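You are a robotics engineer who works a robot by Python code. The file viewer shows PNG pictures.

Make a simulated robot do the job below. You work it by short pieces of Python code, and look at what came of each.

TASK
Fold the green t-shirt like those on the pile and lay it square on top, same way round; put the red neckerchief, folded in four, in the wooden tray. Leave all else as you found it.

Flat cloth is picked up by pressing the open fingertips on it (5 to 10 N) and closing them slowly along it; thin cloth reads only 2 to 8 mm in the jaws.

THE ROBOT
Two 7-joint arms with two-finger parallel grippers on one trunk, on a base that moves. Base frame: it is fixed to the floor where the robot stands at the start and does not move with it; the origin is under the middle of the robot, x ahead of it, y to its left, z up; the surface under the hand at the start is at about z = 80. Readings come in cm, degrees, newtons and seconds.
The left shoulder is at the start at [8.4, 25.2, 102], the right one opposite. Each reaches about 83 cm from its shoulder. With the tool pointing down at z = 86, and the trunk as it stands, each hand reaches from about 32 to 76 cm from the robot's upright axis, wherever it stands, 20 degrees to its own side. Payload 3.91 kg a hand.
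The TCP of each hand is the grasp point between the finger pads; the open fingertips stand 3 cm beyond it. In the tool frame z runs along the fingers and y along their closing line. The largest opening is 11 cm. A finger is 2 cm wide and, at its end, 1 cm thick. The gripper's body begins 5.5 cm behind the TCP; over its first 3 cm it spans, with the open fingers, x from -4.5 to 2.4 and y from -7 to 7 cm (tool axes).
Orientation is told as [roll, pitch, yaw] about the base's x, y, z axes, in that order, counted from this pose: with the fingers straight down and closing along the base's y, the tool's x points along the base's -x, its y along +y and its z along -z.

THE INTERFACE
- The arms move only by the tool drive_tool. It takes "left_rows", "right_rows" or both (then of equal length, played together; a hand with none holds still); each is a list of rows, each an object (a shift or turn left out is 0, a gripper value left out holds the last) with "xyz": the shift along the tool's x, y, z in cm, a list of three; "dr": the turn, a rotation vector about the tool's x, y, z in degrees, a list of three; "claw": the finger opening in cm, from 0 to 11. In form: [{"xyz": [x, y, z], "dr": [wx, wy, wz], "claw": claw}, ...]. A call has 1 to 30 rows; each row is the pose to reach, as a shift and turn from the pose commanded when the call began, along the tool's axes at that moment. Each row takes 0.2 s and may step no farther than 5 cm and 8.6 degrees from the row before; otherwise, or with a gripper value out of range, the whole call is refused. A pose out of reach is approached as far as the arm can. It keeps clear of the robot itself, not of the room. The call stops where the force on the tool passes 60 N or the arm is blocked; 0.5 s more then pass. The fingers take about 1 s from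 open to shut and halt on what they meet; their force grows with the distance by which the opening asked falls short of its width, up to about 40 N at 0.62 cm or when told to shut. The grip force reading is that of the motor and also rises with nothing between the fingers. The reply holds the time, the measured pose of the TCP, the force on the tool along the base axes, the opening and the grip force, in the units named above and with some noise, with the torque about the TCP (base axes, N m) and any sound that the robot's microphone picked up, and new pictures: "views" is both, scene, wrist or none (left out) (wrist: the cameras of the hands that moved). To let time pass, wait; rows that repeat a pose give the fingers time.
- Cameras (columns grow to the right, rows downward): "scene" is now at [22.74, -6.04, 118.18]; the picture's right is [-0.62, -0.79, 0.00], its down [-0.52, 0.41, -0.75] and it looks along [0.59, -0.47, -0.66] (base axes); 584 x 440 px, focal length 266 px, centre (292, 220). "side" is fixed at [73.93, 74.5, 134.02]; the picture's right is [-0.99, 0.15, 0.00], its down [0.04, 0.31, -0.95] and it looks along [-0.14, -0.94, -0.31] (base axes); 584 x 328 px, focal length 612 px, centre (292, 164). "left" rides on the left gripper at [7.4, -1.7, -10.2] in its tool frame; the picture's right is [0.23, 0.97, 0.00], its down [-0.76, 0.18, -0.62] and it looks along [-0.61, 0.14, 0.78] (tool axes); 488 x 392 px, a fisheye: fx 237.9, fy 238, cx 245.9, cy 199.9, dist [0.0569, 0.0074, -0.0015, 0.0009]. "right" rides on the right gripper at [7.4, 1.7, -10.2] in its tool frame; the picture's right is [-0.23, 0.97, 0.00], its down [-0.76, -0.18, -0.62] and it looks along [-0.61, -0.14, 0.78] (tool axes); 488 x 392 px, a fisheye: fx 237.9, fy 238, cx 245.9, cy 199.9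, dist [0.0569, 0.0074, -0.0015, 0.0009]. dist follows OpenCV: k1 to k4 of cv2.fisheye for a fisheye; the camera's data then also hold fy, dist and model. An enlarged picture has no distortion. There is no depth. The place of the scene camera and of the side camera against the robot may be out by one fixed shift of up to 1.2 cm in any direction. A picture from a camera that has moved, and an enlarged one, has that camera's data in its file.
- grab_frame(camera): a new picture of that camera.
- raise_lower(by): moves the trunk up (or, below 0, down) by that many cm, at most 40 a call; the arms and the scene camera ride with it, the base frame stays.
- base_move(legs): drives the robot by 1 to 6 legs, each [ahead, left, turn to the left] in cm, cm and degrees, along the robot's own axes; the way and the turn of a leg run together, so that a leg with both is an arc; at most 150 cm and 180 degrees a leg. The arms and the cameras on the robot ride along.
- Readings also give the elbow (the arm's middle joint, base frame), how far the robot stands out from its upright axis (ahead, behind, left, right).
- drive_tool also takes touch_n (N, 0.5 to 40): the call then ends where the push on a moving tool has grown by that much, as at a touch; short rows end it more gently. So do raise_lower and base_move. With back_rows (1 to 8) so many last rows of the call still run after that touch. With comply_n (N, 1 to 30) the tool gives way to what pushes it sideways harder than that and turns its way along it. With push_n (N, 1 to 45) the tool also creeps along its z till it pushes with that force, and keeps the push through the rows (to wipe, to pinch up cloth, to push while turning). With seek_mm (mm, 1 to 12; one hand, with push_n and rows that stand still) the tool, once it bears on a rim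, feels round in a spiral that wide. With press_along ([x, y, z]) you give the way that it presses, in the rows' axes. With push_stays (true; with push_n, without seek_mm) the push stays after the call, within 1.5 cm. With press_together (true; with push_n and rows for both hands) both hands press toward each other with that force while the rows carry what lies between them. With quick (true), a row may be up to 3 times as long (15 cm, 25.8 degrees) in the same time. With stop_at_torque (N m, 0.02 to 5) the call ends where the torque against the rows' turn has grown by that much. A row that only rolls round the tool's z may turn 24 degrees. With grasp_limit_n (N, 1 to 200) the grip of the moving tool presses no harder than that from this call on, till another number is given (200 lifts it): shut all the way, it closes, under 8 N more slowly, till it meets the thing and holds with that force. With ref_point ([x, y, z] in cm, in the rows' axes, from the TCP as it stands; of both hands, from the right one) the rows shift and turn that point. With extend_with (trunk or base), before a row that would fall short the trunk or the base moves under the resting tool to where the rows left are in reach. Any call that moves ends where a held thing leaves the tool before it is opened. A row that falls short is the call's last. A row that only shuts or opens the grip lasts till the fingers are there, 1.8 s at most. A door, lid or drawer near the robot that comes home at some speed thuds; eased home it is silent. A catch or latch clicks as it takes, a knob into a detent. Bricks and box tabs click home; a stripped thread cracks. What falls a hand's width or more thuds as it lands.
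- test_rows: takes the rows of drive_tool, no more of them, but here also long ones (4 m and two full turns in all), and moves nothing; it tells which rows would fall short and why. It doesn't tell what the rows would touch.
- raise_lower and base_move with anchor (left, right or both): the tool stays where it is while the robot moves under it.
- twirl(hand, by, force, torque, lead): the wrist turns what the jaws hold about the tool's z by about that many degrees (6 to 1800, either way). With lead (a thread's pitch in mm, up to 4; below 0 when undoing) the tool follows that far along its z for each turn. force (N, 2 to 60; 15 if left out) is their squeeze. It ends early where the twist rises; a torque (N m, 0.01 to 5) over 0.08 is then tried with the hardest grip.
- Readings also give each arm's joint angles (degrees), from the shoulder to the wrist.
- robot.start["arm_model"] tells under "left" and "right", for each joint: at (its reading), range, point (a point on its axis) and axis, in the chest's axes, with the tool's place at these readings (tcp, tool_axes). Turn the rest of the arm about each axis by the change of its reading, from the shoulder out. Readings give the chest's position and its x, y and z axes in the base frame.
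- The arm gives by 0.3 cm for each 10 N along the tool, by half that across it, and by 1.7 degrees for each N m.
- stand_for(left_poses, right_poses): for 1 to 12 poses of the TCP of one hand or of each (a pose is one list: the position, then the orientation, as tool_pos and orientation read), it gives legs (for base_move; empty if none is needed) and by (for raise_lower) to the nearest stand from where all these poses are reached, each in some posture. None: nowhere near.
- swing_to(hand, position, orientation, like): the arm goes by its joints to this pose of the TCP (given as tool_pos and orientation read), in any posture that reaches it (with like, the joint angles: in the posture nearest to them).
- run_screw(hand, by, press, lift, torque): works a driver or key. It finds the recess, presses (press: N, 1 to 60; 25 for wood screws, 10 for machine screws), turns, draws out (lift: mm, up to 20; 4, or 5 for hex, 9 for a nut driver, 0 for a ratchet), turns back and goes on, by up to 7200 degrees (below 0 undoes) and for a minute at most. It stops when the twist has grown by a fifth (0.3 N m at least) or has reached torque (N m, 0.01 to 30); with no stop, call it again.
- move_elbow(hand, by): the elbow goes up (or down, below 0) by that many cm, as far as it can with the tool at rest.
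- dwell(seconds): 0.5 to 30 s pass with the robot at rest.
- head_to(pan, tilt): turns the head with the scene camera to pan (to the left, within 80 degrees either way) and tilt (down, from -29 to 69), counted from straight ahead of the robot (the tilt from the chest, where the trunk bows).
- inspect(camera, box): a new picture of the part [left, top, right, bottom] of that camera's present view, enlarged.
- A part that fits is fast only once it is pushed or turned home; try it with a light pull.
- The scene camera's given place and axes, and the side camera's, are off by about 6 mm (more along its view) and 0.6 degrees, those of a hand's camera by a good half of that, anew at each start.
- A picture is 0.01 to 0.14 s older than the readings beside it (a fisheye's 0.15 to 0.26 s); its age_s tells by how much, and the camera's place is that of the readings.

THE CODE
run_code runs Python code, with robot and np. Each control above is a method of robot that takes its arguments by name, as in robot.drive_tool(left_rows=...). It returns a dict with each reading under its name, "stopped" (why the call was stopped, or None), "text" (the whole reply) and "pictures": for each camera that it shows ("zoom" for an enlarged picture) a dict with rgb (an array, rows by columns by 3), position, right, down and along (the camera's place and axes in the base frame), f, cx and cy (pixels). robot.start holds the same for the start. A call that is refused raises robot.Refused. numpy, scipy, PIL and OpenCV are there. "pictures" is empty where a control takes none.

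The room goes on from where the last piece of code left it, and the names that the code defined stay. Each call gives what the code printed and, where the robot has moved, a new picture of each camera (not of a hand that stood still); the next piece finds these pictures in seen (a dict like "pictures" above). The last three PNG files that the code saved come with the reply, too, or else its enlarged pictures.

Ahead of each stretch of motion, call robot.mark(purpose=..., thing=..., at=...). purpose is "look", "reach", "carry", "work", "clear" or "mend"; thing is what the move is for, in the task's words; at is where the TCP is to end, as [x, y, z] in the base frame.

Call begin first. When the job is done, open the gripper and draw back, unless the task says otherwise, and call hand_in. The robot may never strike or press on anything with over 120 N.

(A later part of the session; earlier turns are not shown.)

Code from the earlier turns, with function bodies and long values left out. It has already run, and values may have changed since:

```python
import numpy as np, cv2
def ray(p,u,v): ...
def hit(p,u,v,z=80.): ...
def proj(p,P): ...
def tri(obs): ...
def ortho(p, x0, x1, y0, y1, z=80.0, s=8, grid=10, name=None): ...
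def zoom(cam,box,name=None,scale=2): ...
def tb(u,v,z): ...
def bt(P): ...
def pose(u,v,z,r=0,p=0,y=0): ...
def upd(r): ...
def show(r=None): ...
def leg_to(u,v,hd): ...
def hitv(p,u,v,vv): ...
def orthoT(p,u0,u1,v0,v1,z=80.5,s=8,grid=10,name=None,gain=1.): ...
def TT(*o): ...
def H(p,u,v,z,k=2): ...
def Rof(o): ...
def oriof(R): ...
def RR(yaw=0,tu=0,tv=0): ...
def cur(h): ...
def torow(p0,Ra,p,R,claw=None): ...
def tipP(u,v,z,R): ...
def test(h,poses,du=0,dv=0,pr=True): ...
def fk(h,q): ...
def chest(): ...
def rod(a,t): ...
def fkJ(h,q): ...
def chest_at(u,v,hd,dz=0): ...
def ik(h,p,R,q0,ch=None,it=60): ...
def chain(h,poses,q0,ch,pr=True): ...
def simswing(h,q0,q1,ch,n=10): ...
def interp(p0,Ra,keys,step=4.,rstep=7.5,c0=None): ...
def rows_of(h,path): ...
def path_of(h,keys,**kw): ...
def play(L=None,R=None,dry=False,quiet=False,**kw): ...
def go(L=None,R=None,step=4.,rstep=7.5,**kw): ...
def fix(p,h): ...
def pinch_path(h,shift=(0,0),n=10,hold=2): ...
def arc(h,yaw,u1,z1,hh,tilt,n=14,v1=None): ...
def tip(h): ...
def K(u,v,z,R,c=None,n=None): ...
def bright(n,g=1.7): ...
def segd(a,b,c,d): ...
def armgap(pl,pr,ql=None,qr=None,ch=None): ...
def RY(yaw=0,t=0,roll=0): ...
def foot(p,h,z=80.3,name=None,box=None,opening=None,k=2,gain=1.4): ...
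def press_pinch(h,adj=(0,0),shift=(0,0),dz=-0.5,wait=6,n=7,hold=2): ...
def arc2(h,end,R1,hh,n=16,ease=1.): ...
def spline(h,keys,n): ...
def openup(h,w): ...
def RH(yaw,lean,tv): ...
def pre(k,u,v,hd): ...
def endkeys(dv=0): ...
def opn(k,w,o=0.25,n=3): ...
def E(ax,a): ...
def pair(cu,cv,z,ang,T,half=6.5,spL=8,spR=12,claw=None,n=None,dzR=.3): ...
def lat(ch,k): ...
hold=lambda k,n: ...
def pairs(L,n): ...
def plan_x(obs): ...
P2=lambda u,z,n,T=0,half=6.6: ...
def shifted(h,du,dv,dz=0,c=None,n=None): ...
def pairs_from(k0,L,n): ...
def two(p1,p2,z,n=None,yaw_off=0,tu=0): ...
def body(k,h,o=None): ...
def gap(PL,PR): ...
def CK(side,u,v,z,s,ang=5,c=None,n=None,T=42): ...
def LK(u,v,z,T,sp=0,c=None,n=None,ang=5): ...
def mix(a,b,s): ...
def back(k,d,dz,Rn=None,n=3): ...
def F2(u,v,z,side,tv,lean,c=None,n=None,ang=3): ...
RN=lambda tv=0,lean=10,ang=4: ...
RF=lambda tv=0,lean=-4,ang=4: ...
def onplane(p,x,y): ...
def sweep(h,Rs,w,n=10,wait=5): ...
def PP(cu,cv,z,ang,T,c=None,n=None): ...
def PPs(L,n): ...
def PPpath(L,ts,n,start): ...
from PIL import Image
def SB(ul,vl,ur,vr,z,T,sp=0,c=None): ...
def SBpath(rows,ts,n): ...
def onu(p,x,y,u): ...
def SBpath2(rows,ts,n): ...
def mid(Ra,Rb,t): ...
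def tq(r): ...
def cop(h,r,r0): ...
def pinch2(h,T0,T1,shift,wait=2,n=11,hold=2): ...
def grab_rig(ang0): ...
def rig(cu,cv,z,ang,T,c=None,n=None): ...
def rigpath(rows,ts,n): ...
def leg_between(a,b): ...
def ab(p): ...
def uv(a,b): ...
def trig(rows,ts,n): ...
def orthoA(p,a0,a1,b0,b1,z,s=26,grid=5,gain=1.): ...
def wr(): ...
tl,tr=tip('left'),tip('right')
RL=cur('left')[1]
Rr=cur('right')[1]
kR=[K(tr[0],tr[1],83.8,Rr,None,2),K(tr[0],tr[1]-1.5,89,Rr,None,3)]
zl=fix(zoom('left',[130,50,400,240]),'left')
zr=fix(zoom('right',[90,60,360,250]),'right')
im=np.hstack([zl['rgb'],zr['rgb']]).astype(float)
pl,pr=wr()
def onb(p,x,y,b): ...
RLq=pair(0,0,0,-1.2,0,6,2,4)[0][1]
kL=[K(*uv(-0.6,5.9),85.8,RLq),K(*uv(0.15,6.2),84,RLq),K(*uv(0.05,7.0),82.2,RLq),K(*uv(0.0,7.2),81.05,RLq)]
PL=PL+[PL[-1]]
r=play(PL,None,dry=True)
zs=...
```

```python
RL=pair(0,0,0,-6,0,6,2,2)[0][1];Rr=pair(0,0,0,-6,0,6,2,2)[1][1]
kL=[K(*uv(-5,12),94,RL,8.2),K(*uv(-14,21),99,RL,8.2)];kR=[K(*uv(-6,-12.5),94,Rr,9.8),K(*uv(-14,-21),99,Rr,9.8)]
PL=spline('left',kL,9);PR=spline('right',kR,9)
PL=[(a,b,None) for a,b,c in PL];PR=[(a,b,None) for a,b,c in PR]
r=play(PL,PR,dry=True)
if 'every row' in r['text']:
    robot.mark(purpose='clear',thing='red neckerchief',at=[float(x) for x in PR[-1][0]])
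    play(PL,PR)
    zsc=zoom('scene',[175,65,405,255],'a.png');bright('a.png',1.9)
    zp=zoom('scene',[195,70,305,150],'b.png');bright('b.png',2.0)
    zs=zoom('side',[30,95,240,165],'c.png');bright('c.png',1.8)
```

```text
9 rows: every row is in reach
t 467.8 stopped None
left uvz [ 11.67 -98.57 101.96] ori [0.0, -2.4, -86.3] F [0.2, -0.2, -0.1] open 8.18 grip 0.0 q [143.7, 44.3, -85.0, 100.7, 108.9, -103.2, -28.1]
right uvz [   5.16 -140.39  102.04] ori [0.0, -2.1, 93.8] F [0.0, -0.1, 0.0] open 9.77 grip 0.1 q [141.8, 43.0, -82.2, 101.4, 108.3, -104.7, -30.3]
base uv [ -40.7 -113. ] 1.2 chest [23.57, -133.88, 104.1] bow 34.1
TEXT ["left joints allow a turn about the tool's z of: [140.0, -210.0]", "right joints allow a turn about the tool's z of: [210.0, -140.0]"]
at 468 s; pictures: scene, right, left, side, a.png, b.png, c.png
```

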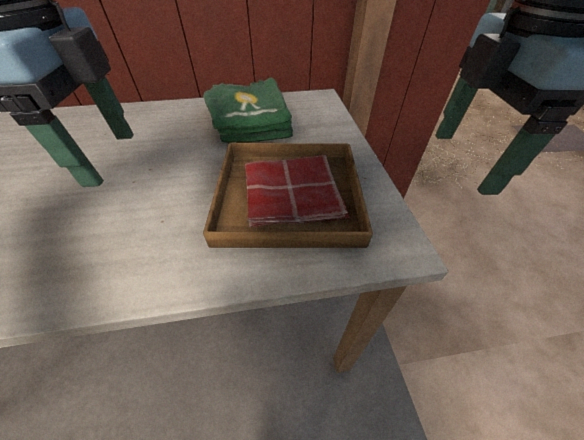

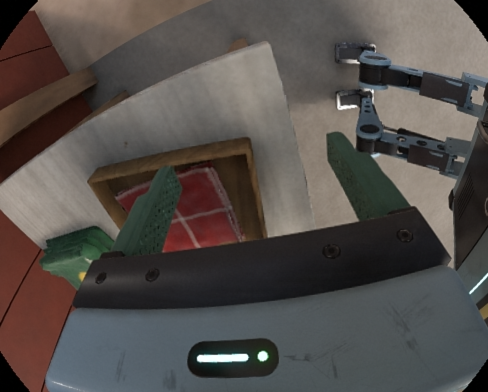

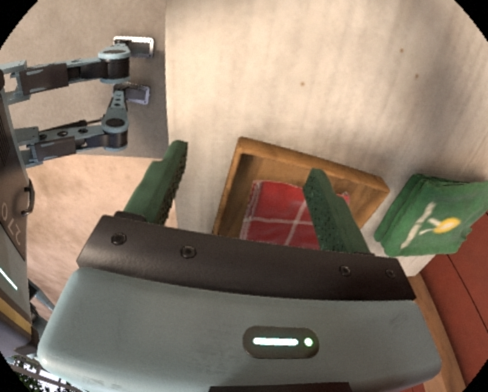

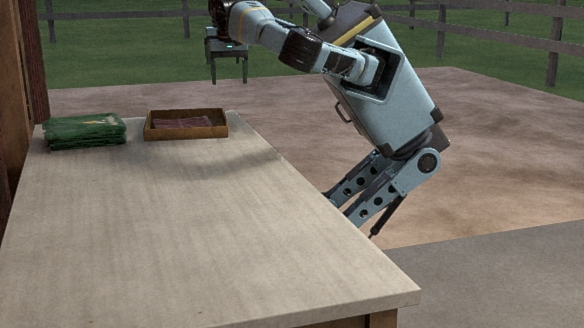

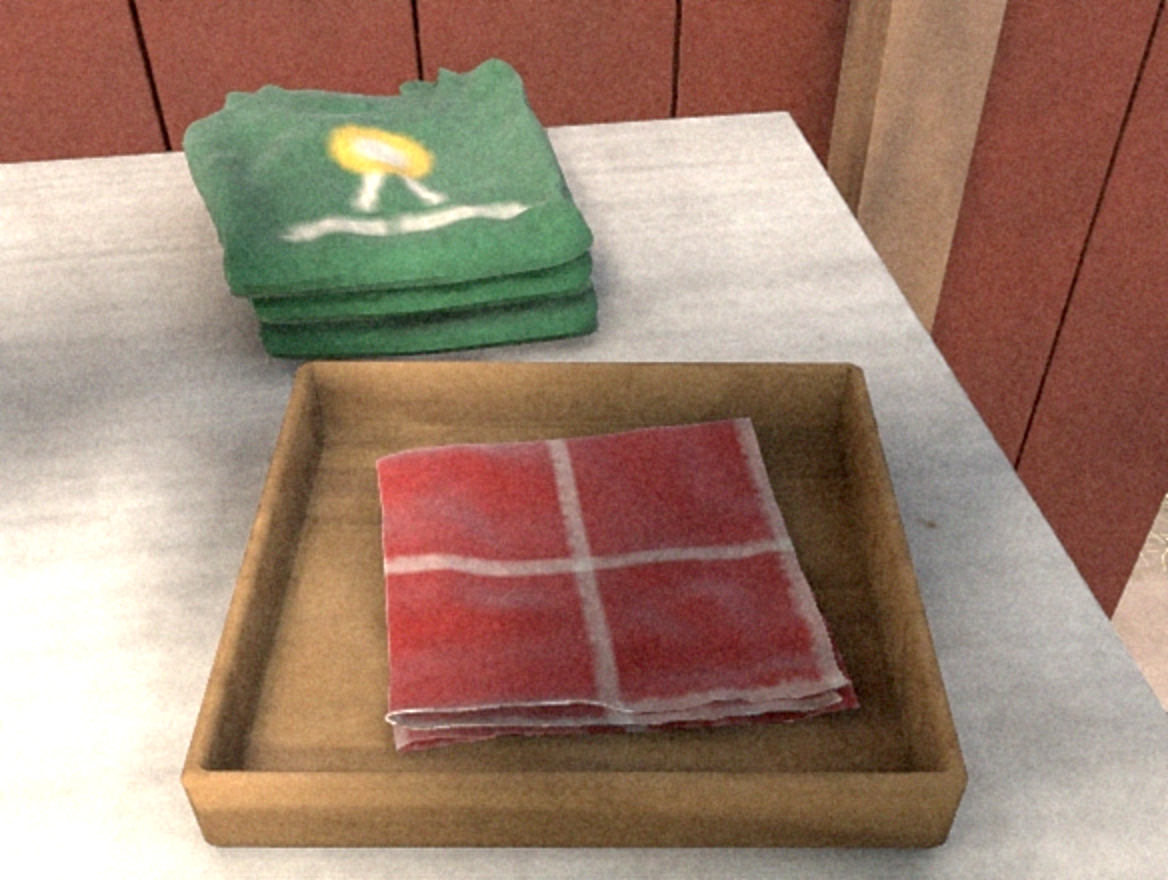

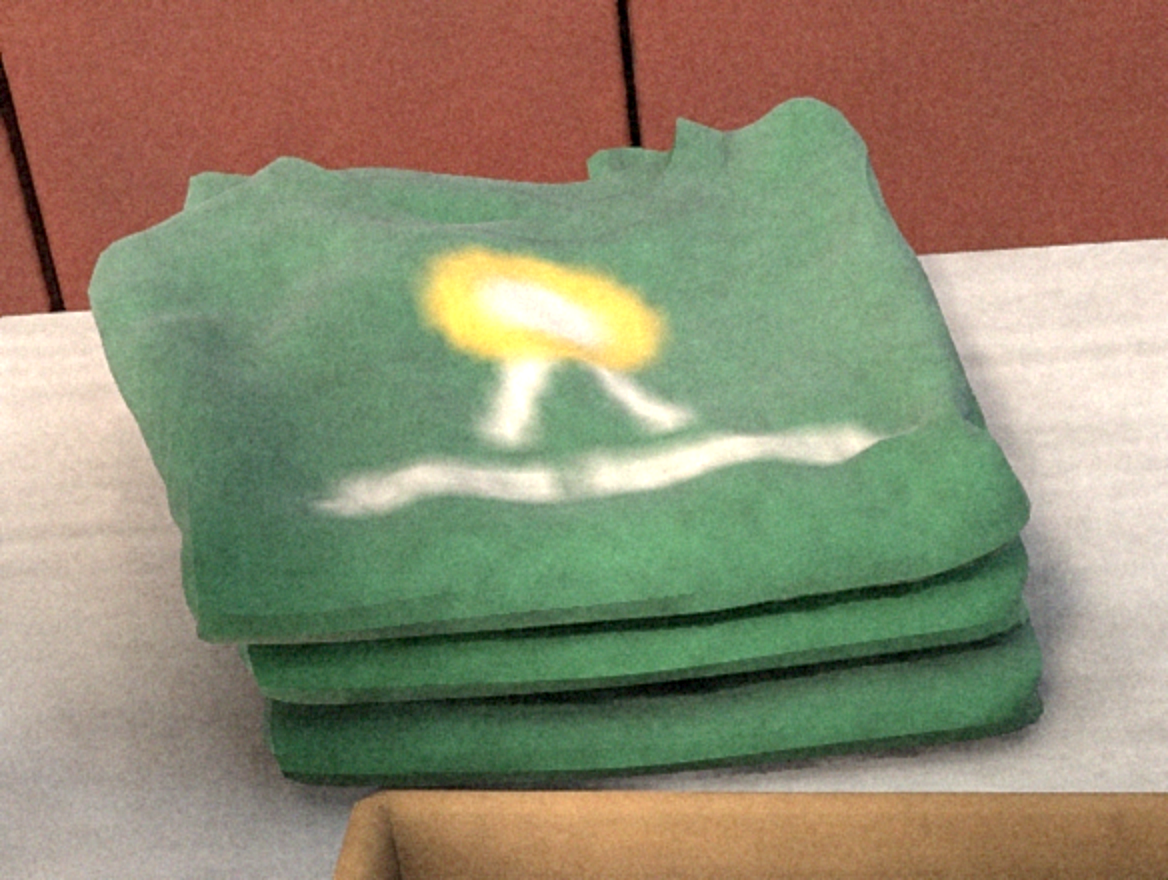

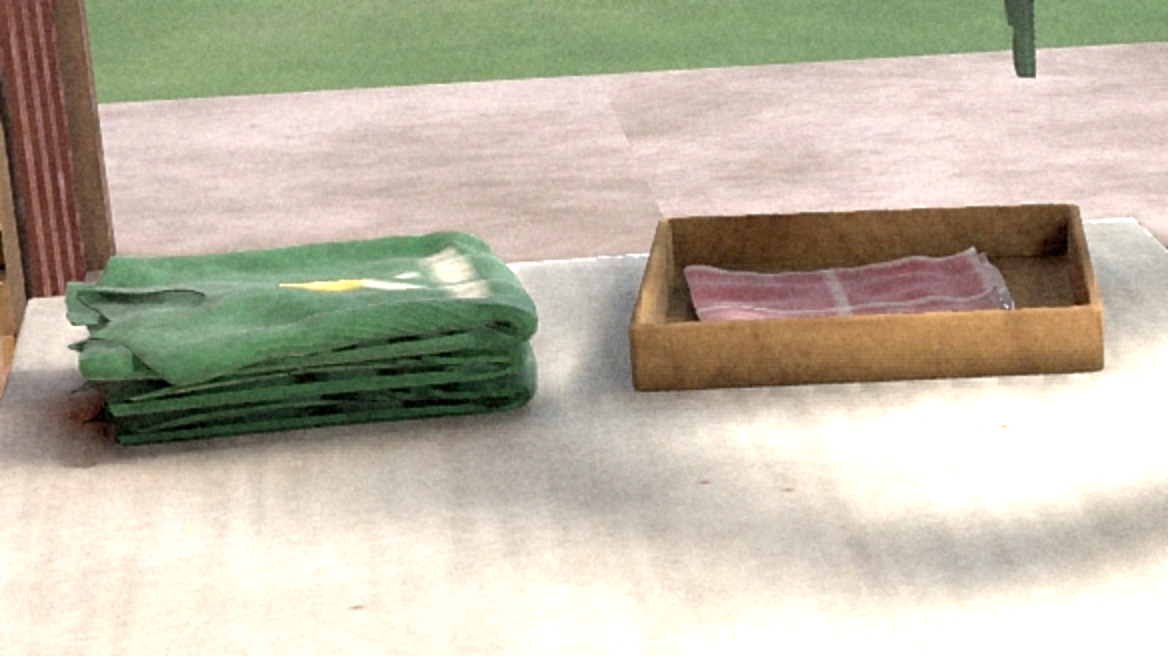

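Request:
hand_in()

```text
Handed in.
```

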